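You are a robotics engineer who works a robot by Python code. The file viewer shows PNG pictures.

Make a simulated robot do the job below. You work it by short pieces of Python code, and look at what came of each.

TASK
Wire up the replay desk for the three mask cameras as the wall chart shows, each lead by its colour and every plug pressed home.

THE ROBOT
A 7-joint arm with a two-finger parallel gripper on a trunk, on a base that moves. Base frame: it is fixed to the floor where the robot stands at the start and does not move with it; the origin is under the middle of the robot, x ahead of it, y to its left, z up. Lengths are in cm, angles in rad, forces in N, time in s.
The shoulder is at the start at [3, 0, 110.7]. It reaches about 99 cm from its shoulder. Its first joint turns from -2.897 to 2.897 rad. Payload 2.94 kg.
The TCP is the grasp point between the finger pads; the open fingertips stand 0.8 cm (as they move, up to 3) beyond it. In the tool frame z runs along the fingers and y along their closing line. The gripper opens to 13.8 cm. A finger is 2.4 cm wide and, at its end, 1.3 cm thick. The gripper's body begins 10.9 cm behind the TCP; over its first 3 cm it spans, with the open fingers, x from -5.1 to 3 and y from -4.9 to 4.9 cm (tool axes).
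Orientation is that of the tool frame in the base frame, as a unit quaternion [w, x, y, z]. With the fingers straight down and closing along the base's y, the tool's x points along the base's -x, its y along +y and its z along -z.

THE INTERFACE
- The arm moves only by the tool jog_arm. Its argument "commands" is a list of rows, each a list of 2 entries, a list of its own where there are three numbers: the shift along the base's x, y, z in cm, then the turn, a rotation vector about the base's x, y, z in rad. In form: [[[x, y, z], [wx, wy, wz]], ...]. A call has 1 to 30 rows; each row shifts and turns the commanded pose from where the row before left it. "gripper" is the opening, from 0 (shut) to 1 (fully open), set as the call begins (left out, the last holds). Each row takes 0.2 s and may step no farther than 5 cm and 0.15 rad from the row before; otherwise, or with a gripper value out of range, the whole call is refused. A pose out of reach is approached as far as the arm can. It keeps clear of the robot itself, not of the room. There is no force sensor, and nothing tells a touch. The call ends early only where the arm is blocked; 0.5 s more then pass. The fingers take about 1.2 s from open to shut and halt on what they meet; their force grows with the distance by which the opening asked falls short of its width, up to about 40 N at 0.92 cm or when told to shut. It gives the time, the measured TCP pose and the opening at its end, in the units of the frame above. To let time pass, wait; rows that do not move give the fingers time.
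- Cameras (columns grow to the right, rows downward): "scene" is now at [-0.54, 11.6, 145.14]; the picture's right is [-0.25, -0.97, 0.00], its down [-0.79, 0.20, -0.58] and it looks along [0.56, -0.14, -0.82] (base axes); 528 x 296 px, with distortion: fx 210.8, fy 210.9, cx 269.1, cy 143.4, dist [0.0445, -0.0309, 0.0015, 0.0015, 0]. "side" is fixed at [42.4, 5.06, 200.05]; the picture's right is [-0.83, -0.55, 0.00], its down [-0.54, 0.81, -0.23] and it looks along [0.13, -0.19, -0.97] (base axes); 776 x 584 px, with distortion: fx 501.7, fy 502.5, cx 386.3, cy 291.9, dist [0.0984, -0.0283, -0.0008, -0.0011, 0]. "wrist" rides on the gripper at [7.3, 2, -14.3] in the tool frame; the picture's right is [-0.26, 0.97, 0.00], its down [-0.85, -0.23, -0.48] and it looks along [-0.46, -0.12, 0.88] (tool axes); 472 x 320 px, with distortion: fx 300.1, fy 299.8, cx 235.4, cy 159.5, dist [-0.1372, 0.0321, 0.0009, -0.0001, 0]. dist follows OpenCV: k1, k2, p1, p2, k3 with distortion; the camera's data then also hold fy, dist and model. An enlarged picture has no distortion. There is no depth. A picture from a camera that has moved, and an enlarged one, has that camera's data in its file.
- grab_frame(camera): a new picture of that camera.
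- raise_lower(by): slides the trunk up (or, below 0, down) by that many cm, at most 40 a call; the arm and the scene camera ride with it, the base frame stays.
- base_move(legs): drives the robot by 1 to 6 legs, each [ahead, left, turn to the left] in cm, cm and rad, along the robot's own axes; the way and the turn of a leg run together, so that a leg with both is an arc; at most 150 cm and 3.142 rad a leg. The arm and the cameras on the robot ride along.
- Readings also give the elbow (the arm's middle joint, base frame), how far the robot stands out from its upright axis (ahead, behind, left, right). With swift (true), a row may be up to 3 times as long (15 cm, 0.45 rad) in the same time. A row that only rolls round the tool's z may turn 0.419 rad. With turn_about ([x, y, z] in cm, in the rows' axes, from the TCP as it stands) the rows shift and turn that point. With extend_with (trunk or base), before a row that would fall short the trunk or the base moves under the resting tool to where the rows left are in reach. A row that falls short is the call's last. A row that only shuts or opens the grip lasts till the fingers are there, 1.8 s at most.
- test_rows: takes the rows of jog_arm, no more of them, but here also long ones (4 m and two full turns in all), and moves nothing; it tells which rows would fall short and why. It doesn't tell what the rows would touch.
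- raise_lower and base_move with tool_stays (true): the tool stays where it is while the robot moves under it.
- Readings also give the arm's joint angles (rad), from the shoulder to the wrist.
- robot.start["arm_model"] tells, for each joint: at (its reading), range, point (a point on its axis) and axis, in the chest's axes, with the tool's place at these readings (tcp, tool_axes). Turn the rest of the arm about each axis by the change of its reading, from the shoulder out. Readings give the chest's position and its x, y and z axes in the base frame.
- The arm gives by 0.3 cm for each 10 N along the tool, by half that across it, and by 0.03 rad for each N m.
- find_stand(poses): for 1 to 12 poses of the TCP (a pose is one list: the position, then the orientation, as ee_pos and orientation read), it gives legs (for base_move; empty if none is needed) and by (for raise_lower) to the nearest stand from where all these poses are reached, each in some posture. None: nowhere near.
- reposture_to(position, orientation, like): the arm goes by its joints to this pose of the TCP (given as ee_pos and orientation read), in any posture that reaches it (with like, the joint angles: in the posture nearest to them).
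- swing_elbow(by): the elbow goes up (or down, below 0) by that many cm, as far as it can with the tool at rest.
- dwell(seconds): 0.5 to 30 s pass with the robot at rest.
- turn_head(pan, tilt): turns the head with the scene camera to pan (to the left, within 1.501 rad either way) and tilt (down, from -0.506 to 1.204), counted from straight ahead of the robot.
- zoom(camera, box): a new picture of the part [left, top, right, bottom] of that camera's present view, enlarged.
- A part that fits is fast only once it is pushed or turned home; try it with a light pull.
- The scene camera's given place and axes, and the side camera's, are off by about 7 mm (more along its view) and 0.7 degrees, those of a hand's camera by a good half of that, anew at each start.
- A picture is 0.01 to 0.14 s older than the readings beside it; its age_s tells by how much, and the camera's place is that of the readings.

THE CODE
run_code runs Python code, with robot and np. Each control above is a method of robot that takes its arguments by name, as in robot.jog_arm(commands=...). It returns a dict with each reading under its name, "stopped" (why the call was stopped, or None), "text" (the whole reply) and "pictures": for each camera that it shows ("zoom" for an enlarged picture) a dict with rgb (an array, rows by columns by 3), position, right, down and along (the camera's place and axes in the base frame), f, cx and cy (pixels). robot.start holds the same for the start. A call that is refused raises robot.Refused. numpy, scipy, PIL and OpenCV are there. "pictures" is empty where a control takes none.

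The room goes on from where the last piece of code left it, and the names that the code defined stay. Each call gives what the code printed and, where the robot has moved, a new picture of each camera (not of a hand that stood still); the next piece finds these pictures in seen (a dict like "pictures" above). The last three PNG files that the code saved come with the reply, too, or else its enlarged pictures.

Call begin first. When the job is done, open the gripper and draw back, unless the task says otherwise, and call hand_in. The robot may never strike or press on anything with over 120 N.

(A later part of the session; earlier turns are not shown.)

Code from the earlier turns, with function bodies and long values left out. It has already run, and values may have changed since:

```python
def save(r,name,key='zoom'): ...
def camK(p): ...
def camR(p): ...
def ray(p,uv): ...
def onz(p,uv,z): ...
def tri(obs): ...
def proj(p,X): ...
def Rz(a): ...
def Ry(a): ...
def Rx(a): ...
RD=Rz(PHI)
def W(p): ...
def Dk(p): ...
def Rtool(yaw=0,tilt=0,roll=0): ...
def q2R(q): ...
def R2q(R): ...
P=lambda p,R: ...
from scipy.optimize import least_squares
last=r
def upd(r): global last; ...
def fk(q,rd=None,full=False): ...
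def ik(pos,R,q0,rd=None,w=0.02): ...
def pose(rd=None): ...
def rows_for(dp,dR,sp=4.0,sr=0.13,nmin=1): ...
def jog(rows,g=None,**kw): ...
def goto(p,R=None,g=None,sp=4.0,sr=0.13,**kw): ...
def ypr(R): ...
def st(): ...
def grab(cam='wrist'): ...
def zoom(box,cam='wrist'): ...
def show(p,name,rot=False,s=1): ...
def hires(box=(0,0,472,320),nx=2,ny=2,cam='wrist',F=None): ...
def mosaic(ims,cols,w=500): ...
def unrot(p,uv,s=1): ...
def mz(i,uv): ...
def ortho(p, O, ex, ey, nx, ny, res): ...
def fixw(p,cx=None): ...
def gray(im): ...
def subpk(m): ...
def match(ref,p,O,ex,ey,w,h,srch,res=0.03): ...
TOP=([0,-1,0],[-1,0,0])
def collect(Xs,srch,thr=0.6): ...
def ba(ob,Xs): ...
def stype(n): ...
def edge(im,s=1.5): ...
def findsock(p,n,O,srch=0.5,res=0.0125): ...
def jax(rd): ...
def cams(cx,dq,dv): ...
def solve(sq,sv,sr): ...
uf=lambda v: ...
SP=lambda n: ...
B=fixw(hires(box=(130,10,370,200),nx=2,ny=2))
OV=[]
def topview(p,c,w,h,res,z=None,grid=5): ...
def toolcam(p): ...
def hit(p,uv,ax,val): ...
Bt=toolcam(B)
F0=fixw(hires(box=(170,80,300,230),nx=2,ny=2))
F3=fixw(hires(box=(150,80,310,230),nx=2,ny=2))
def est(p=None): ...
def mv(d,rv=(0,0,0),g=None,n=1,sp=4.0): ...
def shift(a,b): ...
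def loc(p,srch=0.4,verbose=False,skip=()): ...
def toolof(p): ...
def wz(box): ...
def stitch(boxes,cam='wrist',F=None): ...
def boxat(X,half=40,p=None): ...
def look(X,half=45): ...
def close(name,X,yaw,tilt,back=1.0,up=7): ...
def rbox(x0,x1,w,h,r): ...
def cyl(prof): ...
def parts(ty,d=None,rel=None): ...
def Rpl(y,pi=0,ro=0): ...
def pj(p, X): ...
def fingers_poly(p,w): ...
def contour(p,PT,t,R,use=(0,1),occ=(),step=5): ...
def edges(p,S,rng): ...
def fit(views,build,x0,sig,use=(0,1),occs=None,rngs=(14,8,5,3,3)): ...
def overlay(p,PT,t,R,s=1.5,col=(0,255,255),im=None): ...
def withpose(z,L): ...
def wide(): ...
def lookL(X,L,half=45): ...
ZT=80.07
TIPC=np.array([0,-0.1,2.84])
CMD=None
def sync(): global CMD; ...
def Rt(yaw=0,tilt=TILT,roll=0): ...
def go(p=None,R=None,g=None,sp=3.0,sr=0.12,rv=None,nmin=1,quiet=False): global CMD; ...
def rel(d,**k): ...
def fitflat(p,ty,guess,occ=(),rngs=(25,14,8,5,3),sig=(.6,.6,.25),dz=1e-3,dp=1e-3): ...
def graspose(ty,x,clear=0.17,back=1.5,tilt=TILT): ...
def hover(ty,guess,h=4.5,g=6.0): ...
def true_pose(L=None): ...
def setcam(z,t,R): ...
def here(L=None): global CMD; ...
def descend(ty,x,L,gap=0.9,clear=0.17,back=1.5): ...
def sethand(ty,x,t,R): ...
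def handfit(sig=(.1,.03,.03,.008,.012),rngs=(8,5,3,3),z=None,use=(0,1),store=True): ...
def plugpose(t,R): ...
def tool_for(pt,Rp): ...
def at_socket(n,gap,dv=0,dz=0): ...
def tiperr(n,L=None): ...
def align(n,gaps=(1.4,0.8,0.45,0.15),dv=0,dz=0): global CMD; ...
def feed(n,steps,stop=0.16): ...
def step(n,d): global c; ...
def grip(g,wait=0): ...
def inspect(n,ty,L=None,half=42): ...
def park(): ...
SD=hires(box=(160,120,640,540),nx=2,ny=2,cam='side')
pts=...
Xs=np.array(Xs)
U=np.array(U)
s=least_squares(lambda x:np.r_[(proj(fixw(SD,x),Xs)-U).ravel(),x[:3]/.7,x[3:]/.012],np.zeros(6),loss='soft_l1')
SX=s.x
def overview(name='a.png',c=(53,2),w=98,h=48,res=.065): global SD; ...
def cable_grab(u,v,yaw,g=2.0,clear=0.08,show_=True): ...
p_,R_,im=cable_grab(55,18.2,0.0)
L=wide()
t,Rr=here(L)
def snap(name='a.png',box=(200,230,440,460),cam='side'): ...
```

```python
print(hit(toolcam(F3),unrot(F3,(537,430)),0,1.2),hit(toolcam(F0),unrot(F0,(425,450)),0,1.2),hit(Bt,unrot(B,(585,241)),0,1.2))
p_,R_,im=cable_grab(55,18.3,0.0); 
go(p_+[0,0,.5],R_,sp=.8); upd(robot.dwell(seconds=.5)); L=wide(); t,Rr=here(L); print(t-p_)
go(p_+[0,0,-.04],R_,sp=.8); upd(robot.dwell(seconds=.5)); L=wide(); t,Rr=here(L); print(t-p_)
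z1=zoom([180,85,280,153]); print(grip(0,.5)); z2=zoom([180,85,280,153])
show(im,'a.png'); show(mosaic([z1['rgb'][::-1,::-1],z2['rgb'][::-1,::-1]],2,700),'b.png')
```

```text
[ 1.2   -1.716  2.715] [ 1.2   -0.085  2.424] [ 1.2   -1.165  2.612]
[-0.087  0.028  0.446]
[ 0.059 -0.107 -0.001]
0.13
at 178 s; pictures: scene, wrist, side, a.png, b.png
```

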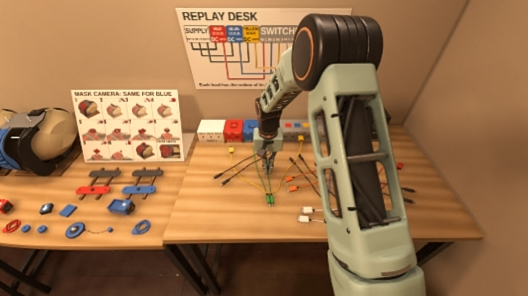

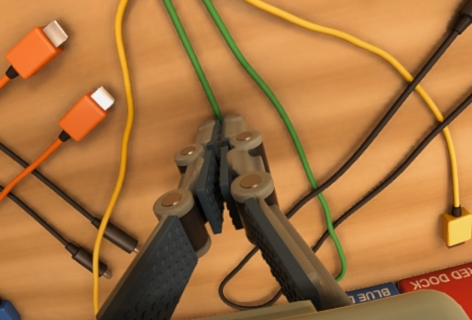

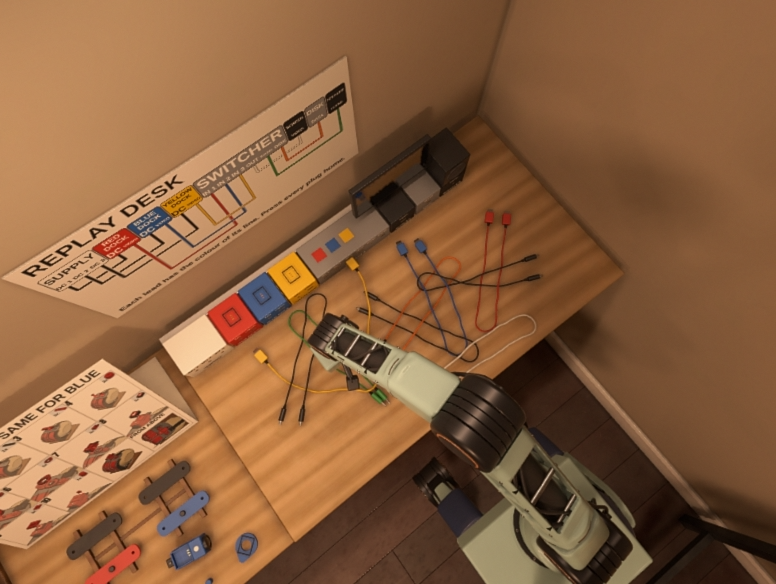

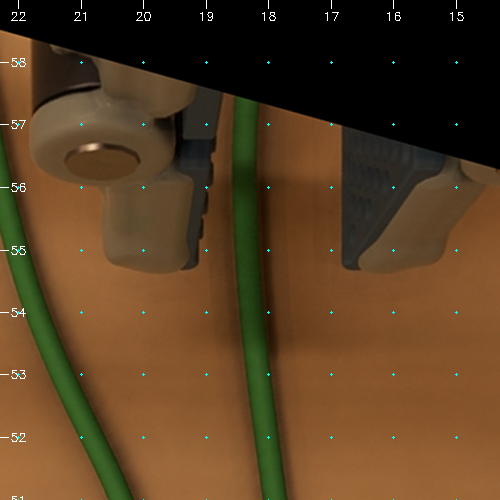

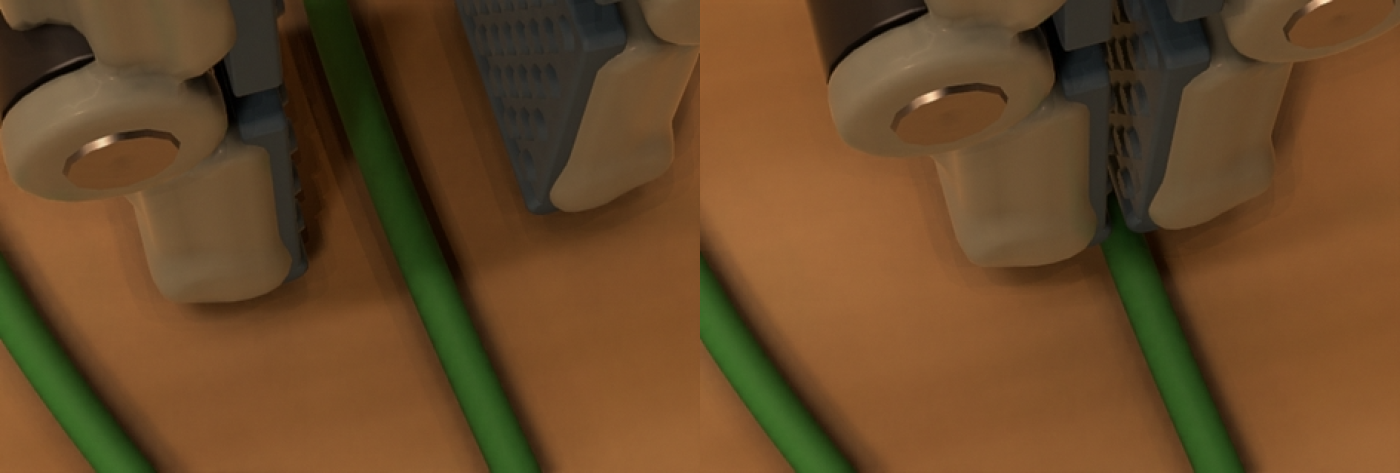

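```python
tipz=lambda w:2.84+0.095*(w-1.5)
print(grip(1.0,.5)); rel([0,0,.4]); upd(robot.dwell(seconds=.5)); L=wide(); t,Rr=here(L)
tgt=np.array([p_[0],p_[1],ZT+tipz(1.0)-0.02]); go(tgt,R_); upd(robot.dwell(seconds=.5)); L=wide(); t,Rr=here(L); print(t-tgt)
print(grip(0,.5)); z1=zoom([180,85,280,153])
rel([0,0,1.5],sp=.8); print(last['width']); z2=zoom([180,85,280,153]); show(mosaic([z1['rgb'][::-1,::-1],z2['rgb'][::-1,::-1]],2,600),'b.png')
if last['width']>.15: rel([9,0,2.5],sp=1.0); st()
snap('a.png',(200,110,330,220),'scene')
```

```text
0.97
[-0.071 -0.068  0.091]
0.25
0.25
t 185.9 uvz [63.893 18.306 86.94 ] yaw,tilt,roll [-0.003, 0.005, -0.005] w 0.25 q [-0.143, 0.885, 0.129, 1.271, -0.124, 0.991, 0.283] chest [  0.942   5.924 110.23 ]
at 186 s; pictures: scene, wrist, side, b.png, a.png
```

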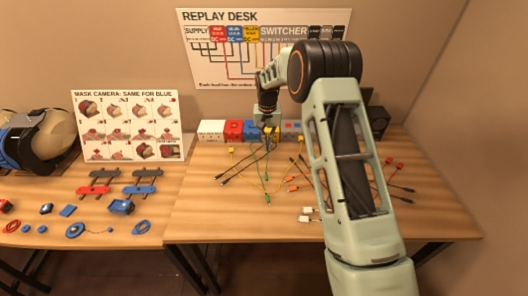

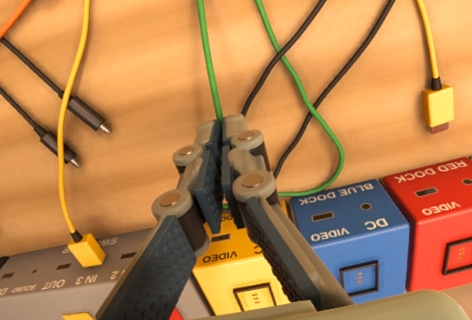

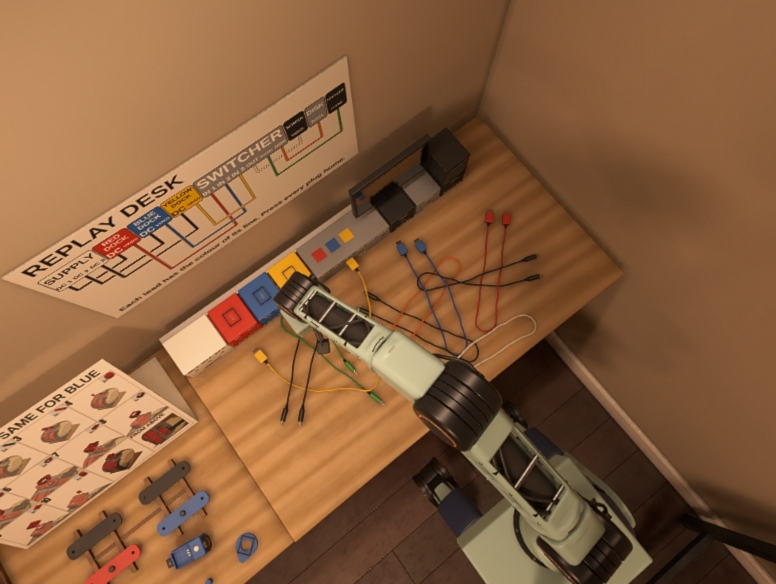

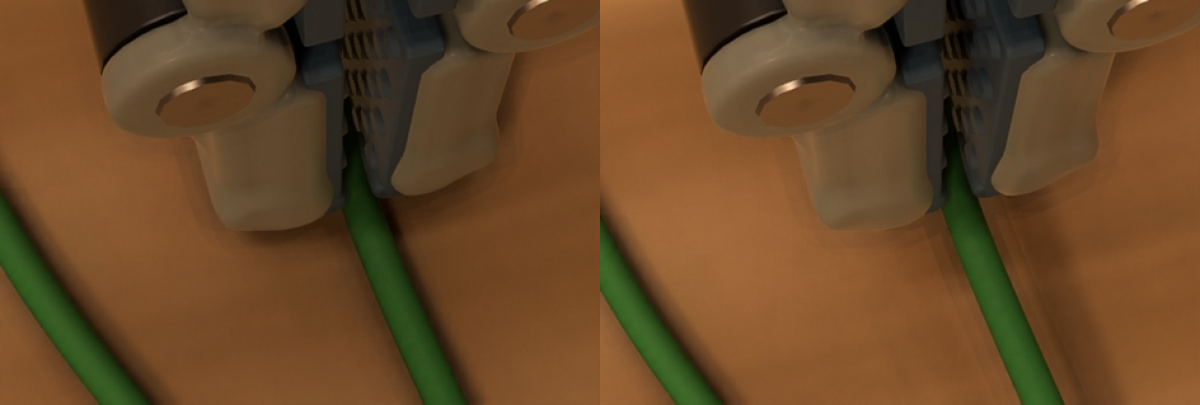

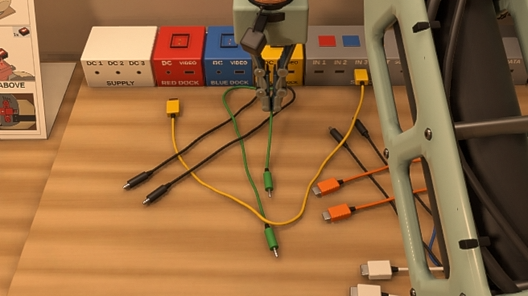

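```python
rel([-1,0,-3],sp=1); grip(1.5,.5); rel([0,0,6])
go([53,17.5,93],Rt(0,0),g=7); upd(robot.dwell(seconds=.6))
def local(c,w=16,h=14,name='a.png',res=.022):
    L=wide(); t,R=here(L); z=setcam(fixw(hires(box=(90,0,400,215),nx=2,ny=2)),t,R)
    show(topview(z,c,w,h,res,z=ZT+.58,grid=2),name); return z
z=local((52,17.5))
```

```text
at 192 s; pictures: scene, wrist, side, a.png
```

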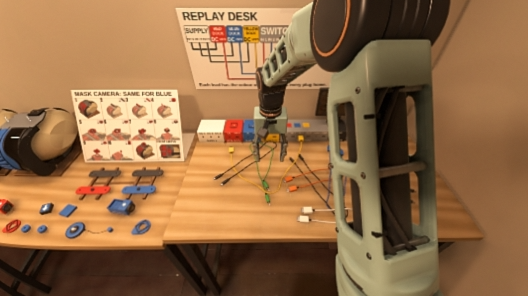

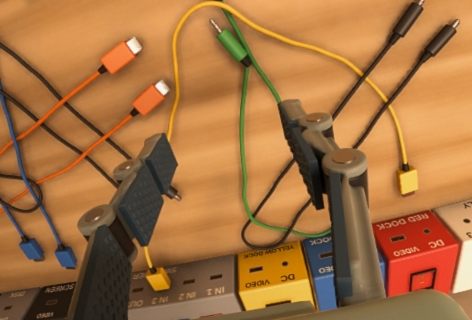

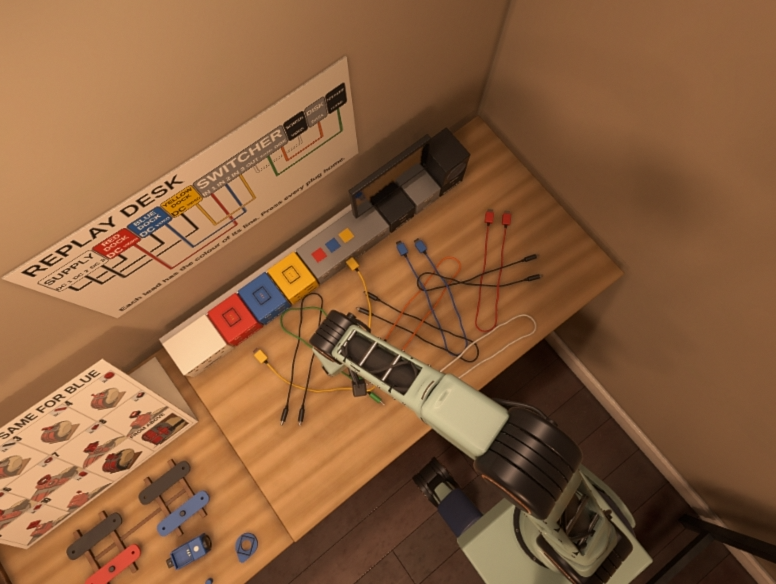

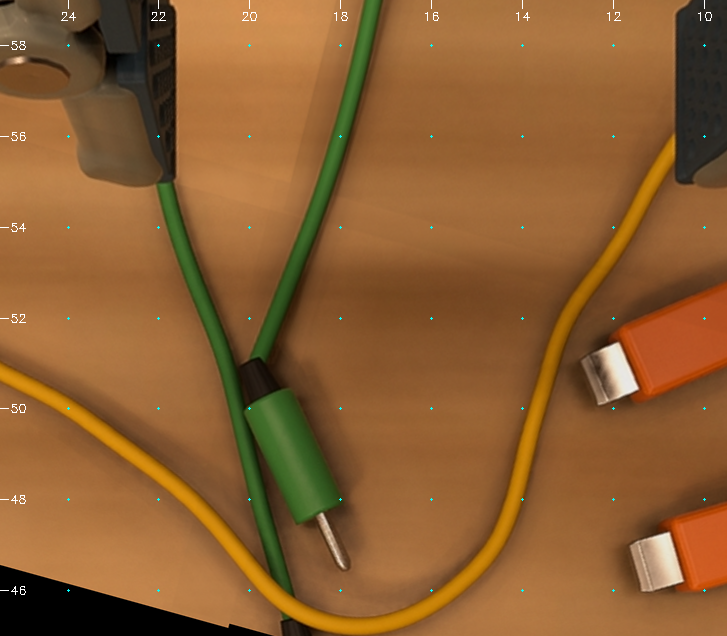

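```python
x,e,n,im=fitflat(z,'jack',[47.65,18.45,-2.71],rngs=(10,6,4,3)); print(x,e,n)
def simple_grab(c,yaw,w0,wc,clear,tilt=0.0):
    """fingertip centre over c; clear = tip height above the desk when shut to wc"""
    R=Rt(yaw,tilt); p=np.array([c[0],c[1],ZT+clear+1.2*abs(np.sin(tilt))])-R@np.array([0,-.1,tipz(wc)])
    go(p+[0,0,4],R,g=w0); go(p+[0,0,1.3],R); upd(robot.dwell(seconds=.5)); here(wide())
    go(p,R,sp=.7); upd(robot.dwell(seconds=.5)); t,Rr=here(wide()); print('err',t-p)
    print('width',grip(0,.5)); return t,Rr
cc=x[:2]-1.3*np.array([np.cos(x[2]),np.sin(x[2])])
simple_grab(cc,x[2]+np.pi,2.0,1.16,0.38)
z1=zoom([170,70,290,152]); rel([0,0,5],sp=1.5); z2=zoom([170,70,290,152]); print(last['width'])
show(mosaic([z1['rgb'][::-1,::-1],z2['rgb'][::-1,::-1]],2,600),'a.png')
```

```text
[47.71  18.456 -2.705  0.    -0.   ] 0.16344190923929452 56
err [-0.048 -0.076  0.25 ]
width 1.14
1.14
at 198 s; pictures: scene, wrist, side, a.png
```

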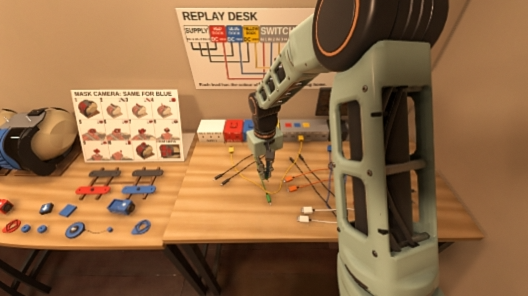

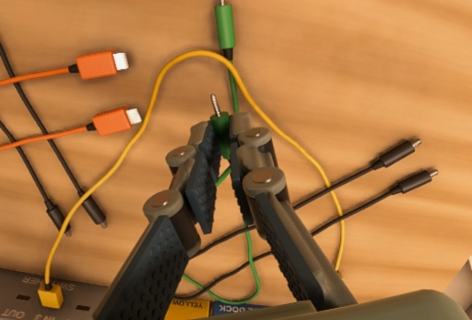

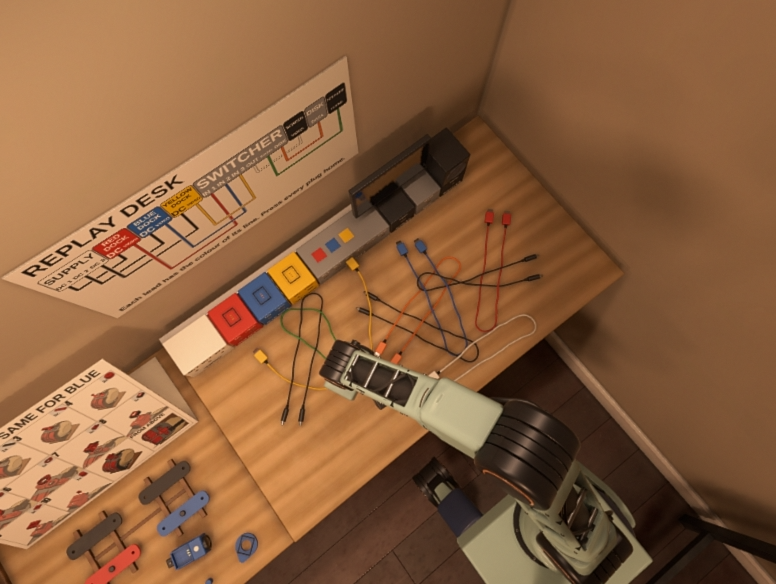

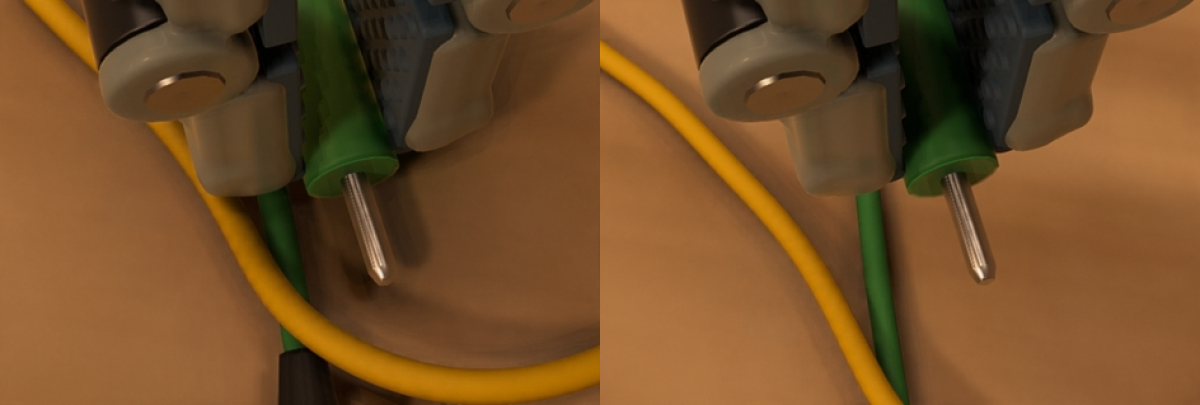

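```python
go([40,29,88],Rt(0.0,0),sp=1.5); upd(robot.dwell(seconds=.5)); here(); print(last['width'])
snap('a.png',(190,110,330,220),'scene')
go([40,29,83.6],sp=1); upd(robot.dwell(seconds=.5)); here(); st()
grip(2.2,.5); z1=zoom([170,70,290,152]); show(z1,'b.png',True)
```

```text
1.14
t 203.1 uvz [40.063 29.093 83.71 ] yaw,tilt,roll [-0.003, -0.0, 0.0] w 1.14 q [-0.454, 0.555, 0.152, 2.047, -0.15, 0.546, 0.703] chest [  0.952   5.895 110.19 ]
at 204 s; pictures: scene, wrist, side, a.png, b.png
```

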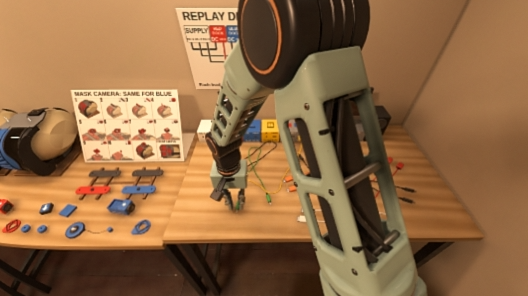

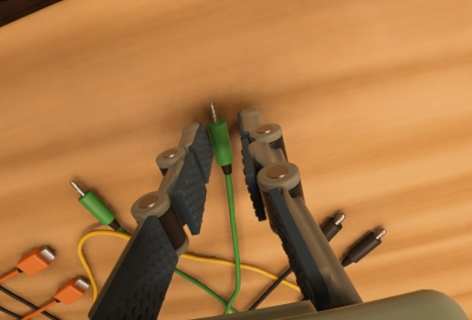

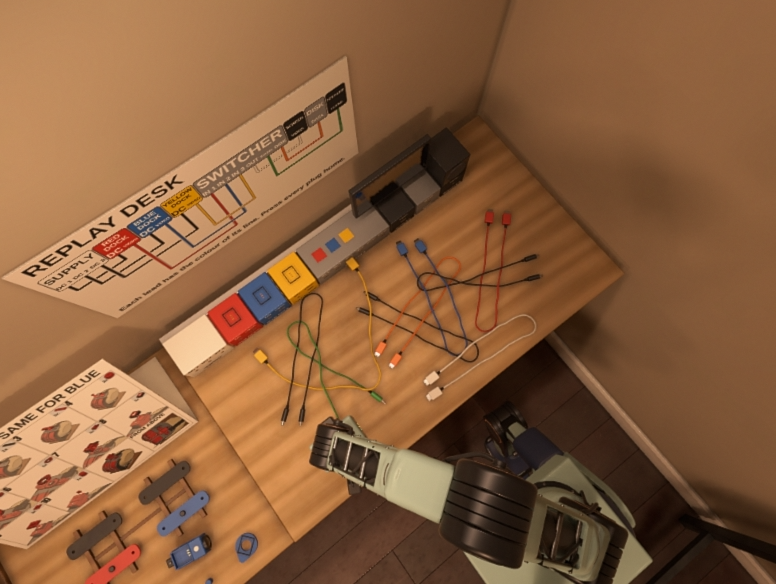

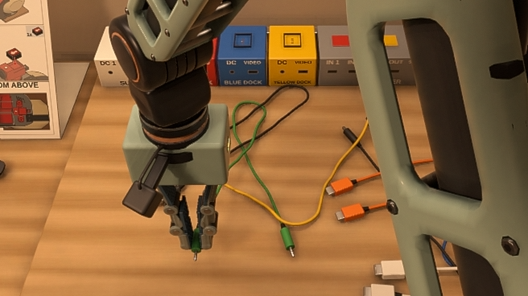

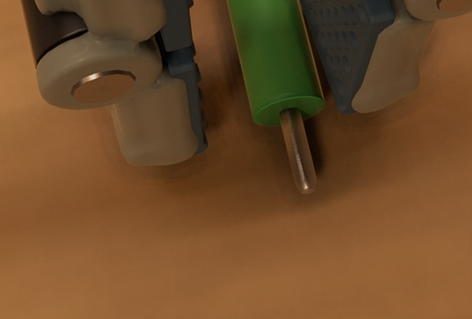

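```python
go([40,28.9,83.12],sp=.7); upd(robot.dwell(seconds=.5)); here(); st(); print(grip(0,.5))
ims=[]
for p in [[38,32,95],[36,34,105],[35,36,113]]:
    go(p,sp=1.5); upd(robot.dwell(seconds=.5)); print(last['width']); ims.append(zoom((210,250,420,440),'side')['rgb'])
show(mosaic(ims,3,520),'a.png')
```

```text
t 205.2 uvz [39.858 28.981 83.13 ] yaw,tilt,roll [-0.003, -0.0, 0.0] w 2.1 q [-0.457, 0.567, 0.147, 2.053, -0.154, 0.531, 0.705] chest [  0.952   5.895 110.19 ]
1.17
1.17
1.17
1.17
at 214 s; pictures: scene, wrist, side, a.png
```

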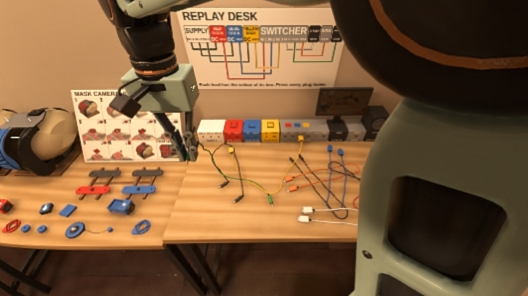

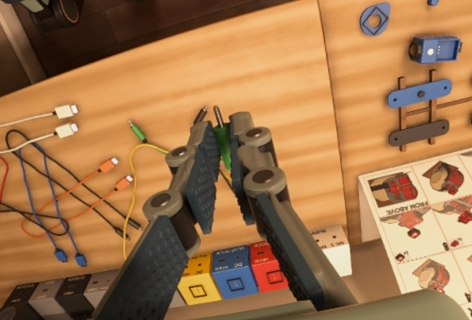

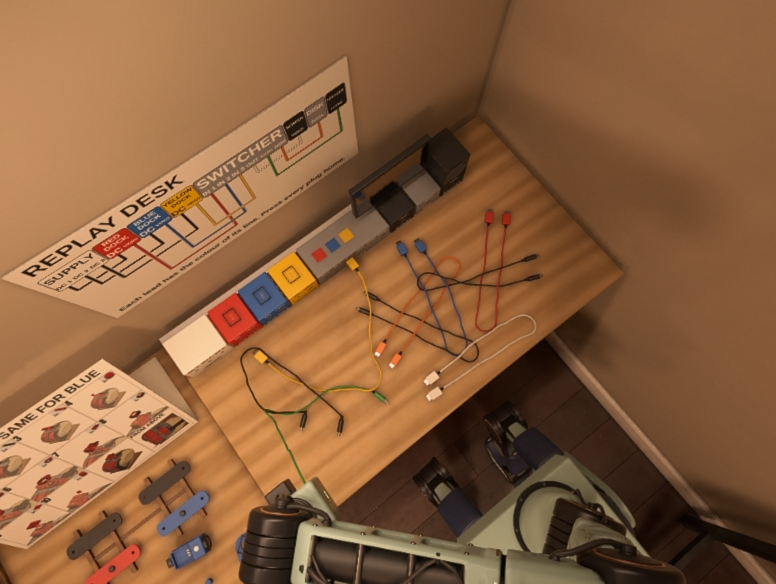

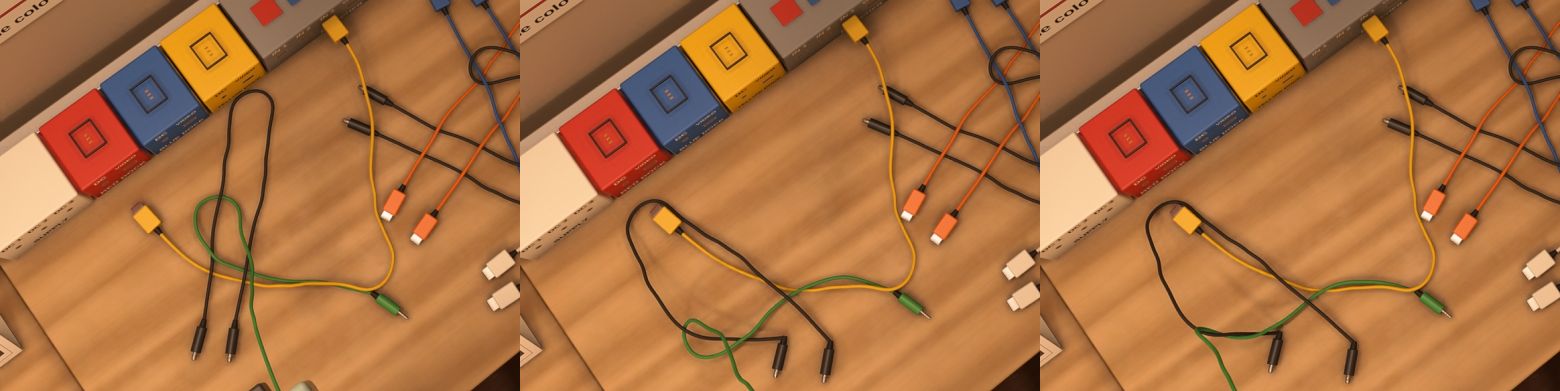

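```python
snap('a.png',(180,125,300,215),'scene'); snap('b.png',(235,335,405,465),'side')
```

```text
at 214 s; pictures: a.png, b.png
```

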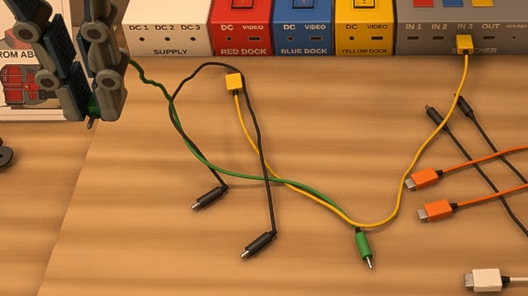

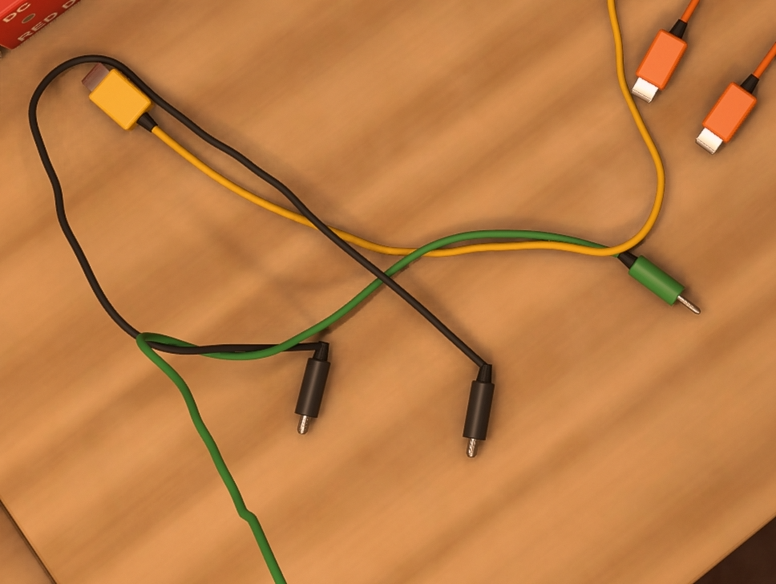

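```python
ims=[]
for p,t in [([37,36,121],.15),([40,36,128],.3),([43,36,134],.45)]:
    go(p,Rt(0,t),sp=1.2); upd(robot.dwell(seconds=.8)); print(last['width']); ims.append(zoom((150,95,310,225),'scene')['rgb'])
show(mosaic(ims,3,528),'a.png'); st()
```

```text
1.17
1.17
1.17
t 222.2 uvz [ 42.987  36.119 133.97 ] yaw,tilt,roll [0.004, 0.444, -0.002] w 1.17 q [-0.614, 0.136, 0.276, 1.159, -0.372, 1.555, 0.817] chest [  0.952   5.895 110.19 ]
at 222 s; pictures: scene, wrist, side, a.png
```

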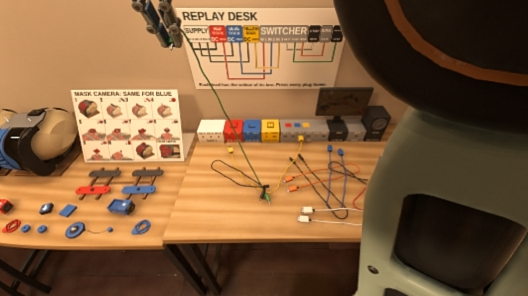

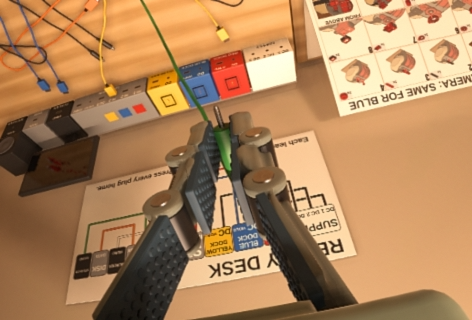

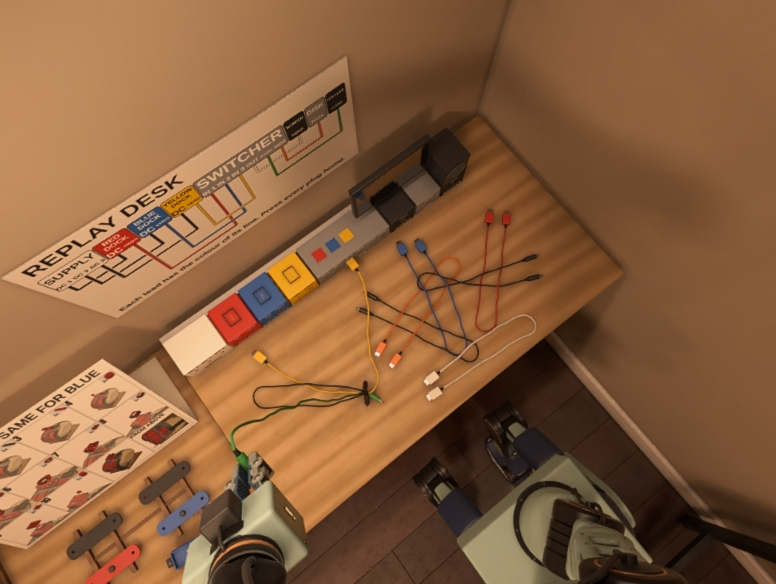

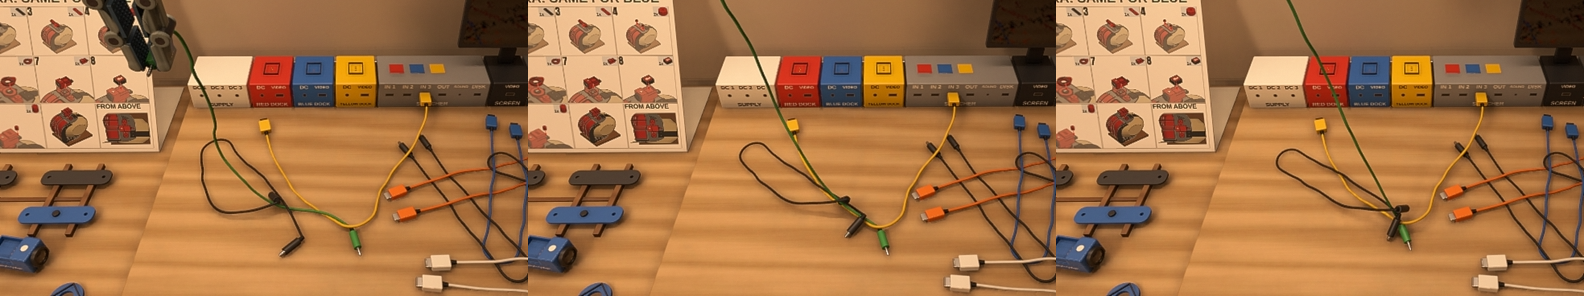

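```python
snap('a.png',(222,165,310,215),'scene'); snap('b.png',(300,350,430,447),'side'); snap('c.png',(100,0,180,54),'wrist')
```

```text
at 222 s; pictures: a.png, b.png, c.png
```

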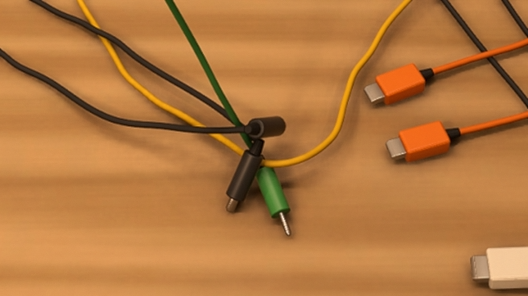

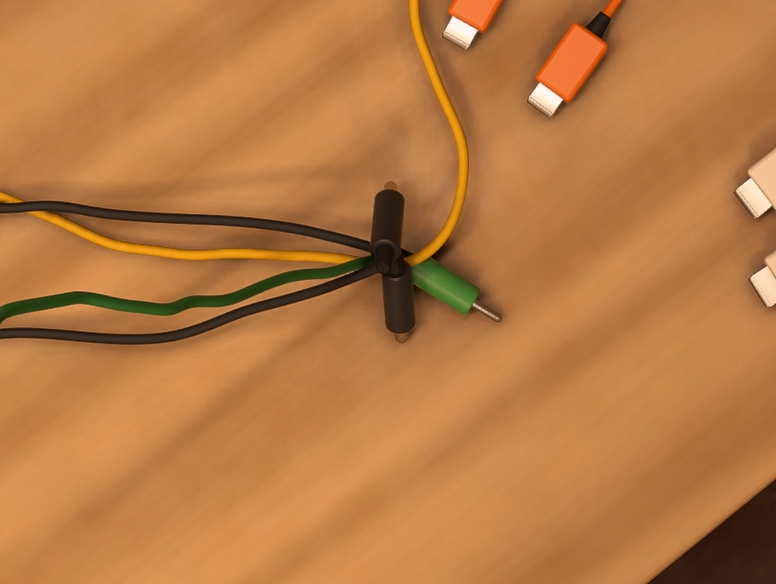

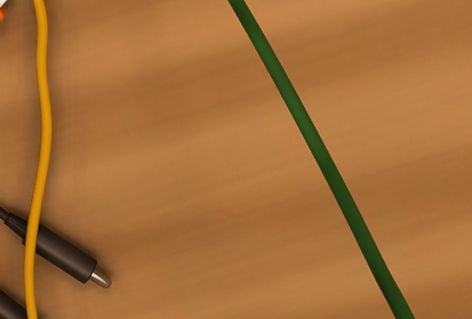

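```python
ims=[]
for p,t in [([41,26,137],.5),([39,21,139],.55),([39,22,142],.6),([39,23,146],.65)]:
    ok=go(p,Rt(0,t),sp=0.8); upd(robot.dwell(seconds=.8)); print(last['width'],ok); ims.append(zoom((215,150,325,215),'scene')['rgb'])
    if not ok: break
show(mosaic(ims,2,528),'a.png'); st()
```

```text
1.17 True
1.17 True
1.17 True
1.17 True
t 235.8 uvz [ 39.039  23.036 145.73 ] yaw,tilt,roll [0.003, 0.647, 0.002] w 1.17 q [1.093, 0.326, 2.363, 1.197, -0.869, 1.803, 0.881] chest [  1.05    5.855 110.26 ]
at 236 s; pictures: scene, wrist, side, a.png
```

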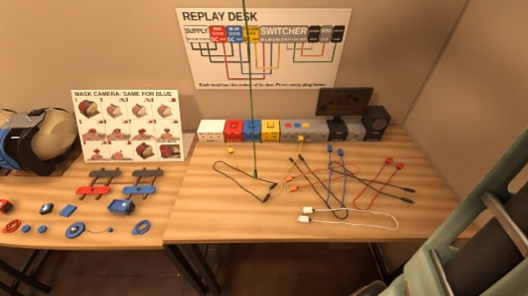

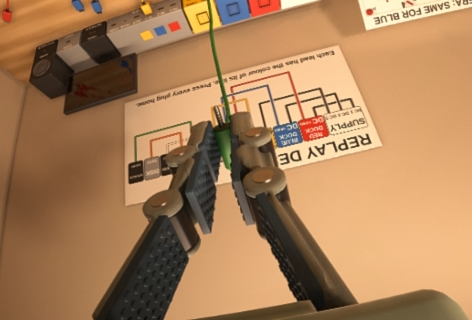

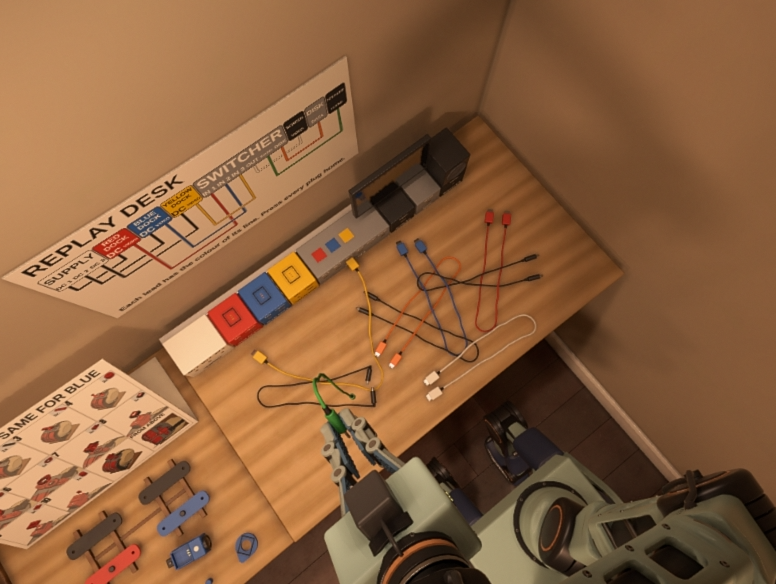

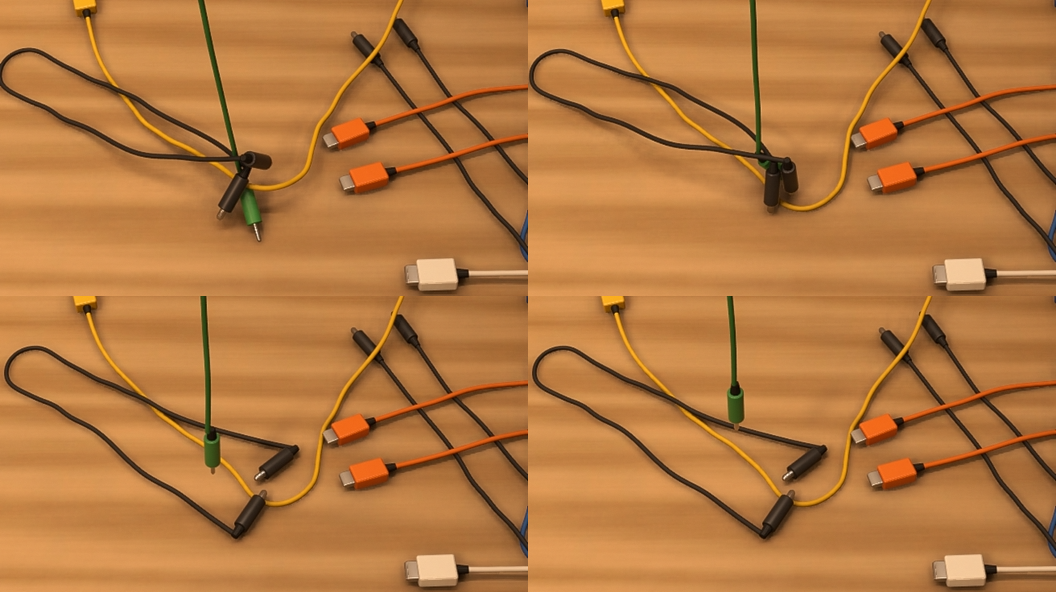

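```python
for p,t in [([37,40,143.5],.65),([37,41,138],.55),([33,42,132],.45),([33,16,106],.1),([36,14,101],0),([36.5,27,88],0)]:
    ok=go(p,Rt(0,t),sp=1.6); print(last['width'],ok,last['joint angles'],Dk(last['elbow']))
    if not ok: break
snap('a.png',(230,330,450,530),'side')
```

```text
1.17 True [-0.3, 0.307, 1.29, 0.918, -1.018, 1.89, 1.094] [ 14.203  12.476 144.34 ]
1.17 True [-0.182, 0.307, 1.314, 1.066, -0.869, 1.805, 1.168] [ 14.892  11.093 144.34 ]
1.17 True [-0.051, 0.265, 1.403, 1.278, -0.71, 1.707, 1.29] [ 13.927   9.575 144.9  ]
1.17 True [1.127, 0.859, 2.082, 2.264, -0.82, 1.407, 1.269] [ 17.662 -16.461 135.04 ]
1.17 True [1.047, 0.918, 1.843, 2.222, -0.89, 1.372, 1.182] [ 20.749 -16.631 132.72 ]
1.17 True [0.443, 0.976, 1.356, 2.161, -1.136, 1.094, 1.532] [ 32.568  -4.381 129.8  ]
at 253 s; pictures: scene, wrist, side, a.png
```

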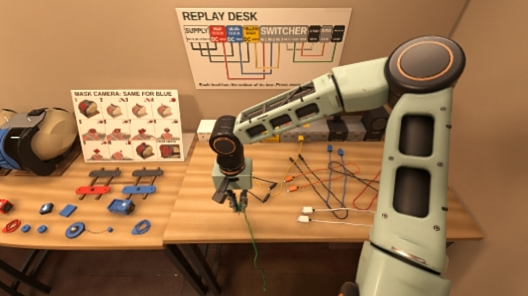

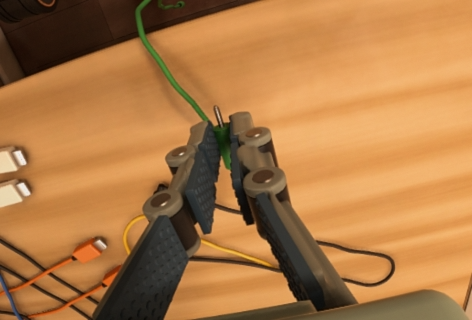

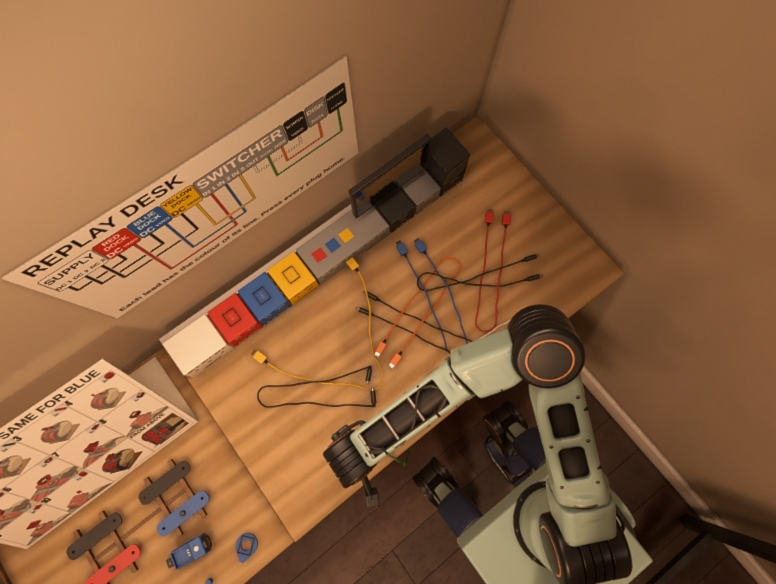

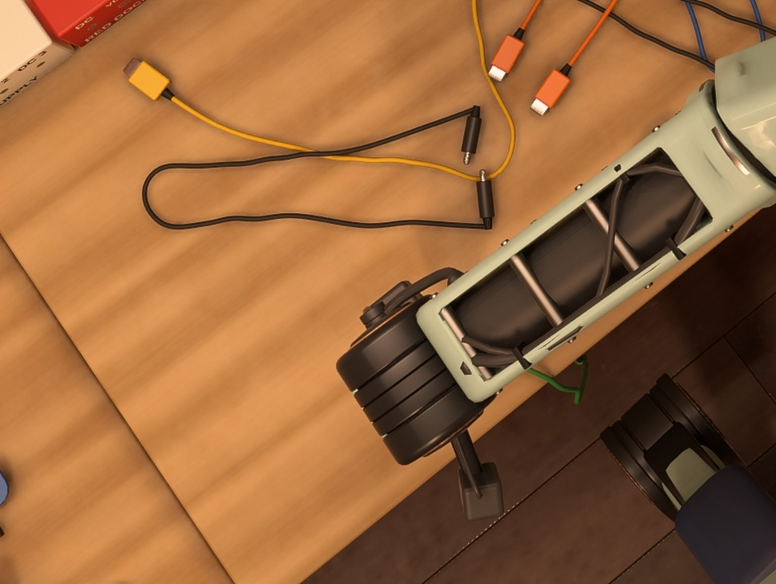

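```python
for p,t in [([33,27,100],0),([31,29,120],.3),([30,29,135],.55),([31,28,148],.75)]:
    ok=go(p,Rt(0,t),sp=1.5); print(last['width'],ok,last['joint angles'],Dk(last['elbow']))
    if not ok: break
upd(robot.dwell(seconds=2))
snap('a.png',(170,130,330,260),'scene')
```

```text
1.17 True [0.609, 0.834, 1.703, 2.15, -0.867, 1.281, 1.471] [ 27.675  -6.394 134.81 ]
1.17 True [0.773, 0.618, 2.218, 1.911, -0.773, 1.607, 1.494] [ 19.381  -5.714 140.76 ]
1.17 True [0.815, 0.473, 2.449, 1.595, -0.878, 1.859, 1.395] [ 15.125  -2.867 143.63 ]
1.17 True [0.812, 0.318, 2.482, 1.216, -1.065, 1.988, 1.127] [ 11.428   0.981 145.44 ]
at 269 s; pictures: scene, wrist, side, a.png
```

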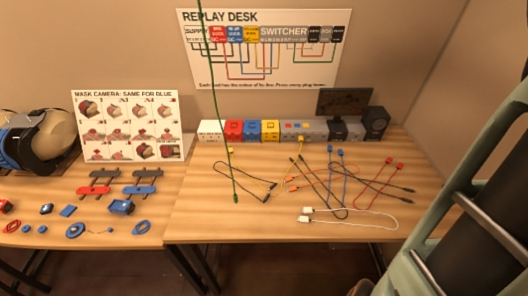

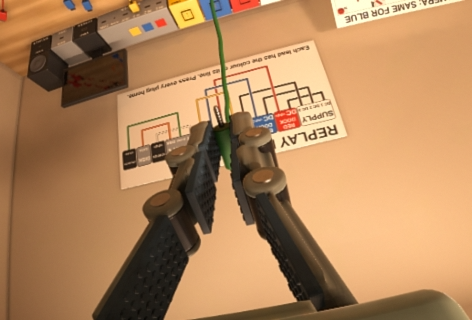

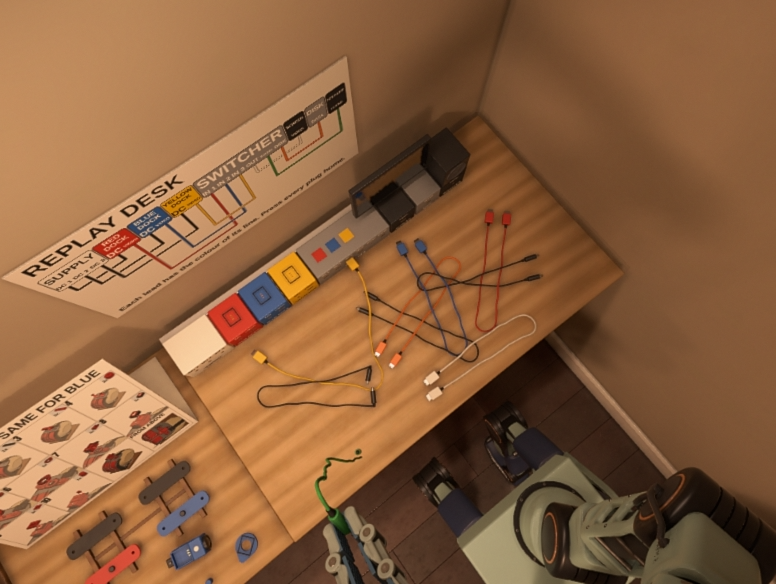

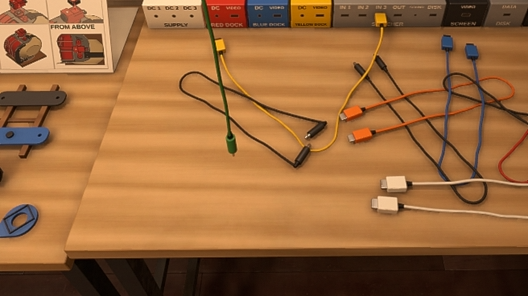

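```python
print(Dk(tri([(seen['scene'],(236,200)),(fixw(seen['side'],SX),(358,452))])[0]))
ims=[]
for p,t in [([40,36,146],.75),([41,38,142],.7),([41,38,138],.6),([39,33,132],.5)]:
    ok=go(p,Rt(0,t),sp=0.8); upd(robot.dwell(seconds=1.5)); ims.append(zoom((165,140,305,250),'scene')['rgb'])
    if not ok: break
show(mosaic(ims,2,528),'a.png'); st()
```

```text
[36.333 28.244 91.926]
!! off [-2.441 -2.465  0.45 ] 0.009622313625660713 None ["out of reach, approached as far as the arm can: row 12 (row 12: the arm would meet the robot's body; short by 0.4 cm and 0.0 rad)"]
t 277.1 uvz [ 37.546  33.541 146.44 ] yaw,tilt,roll [-0.0, 0.741, -0.003] w 1.17 q [0.716, 0.059, 1.895, 1.077, -0.731, 1.688, 0.92] chest [  0.978   5.851 110.38 ]
at 277 s; pictures: scene, wrist, side, a.png
```

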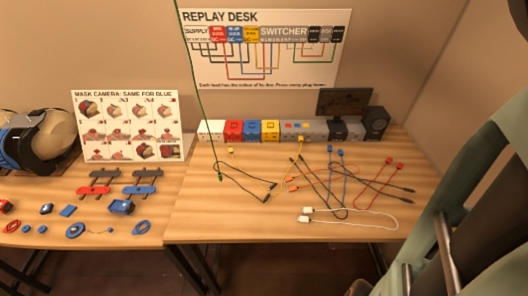

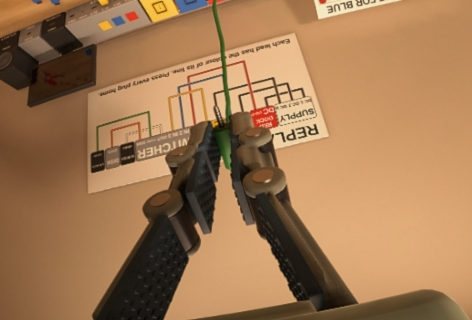

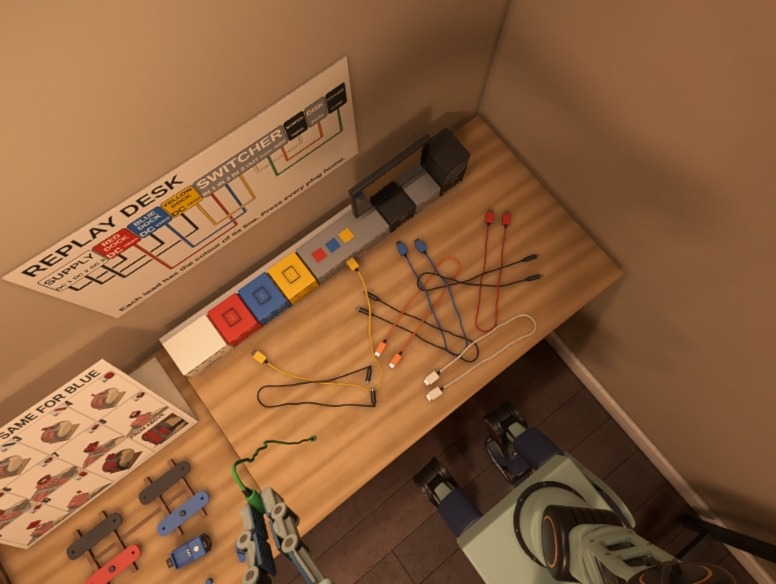

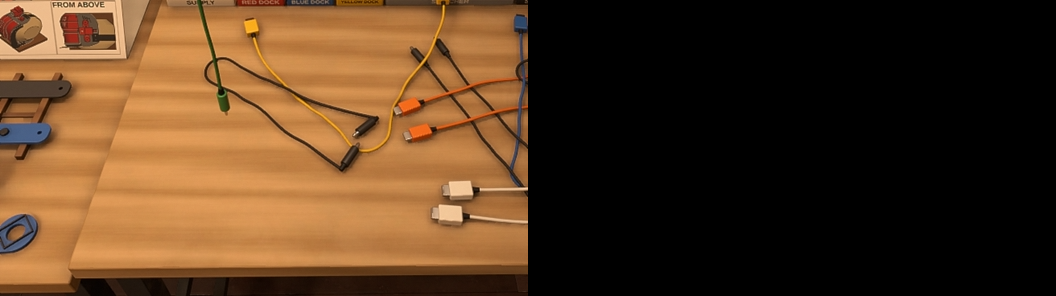

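```python
ims=[]
for p,t in [([38,34,141],.72),([39,39,139],.68),([39,39,135],.62),([39,34,129],.55)]:
    ok=go(p,Rt(0,t),sp=0.8); upd(robot.dwell(seconds=1.5)); ims.append(zoom((165,140,305,250),'scene')['rgb'])
    if not ok: break
show(mosaic(ims,2,528),'a.png'); st()
```

```text
t 295.7 uvz [ 38.97   33.949 129.18 ] yaw,tilt,roll [0.001, 0.554, 0.005] w 1.17 q [0.768, 0.3, 2.033, 1.592, -0.791, 1.492, 1.23] chest [  0.996   5.953 110.11 ]
at 296 s; pictures: scene, wrist, side, a.png
```

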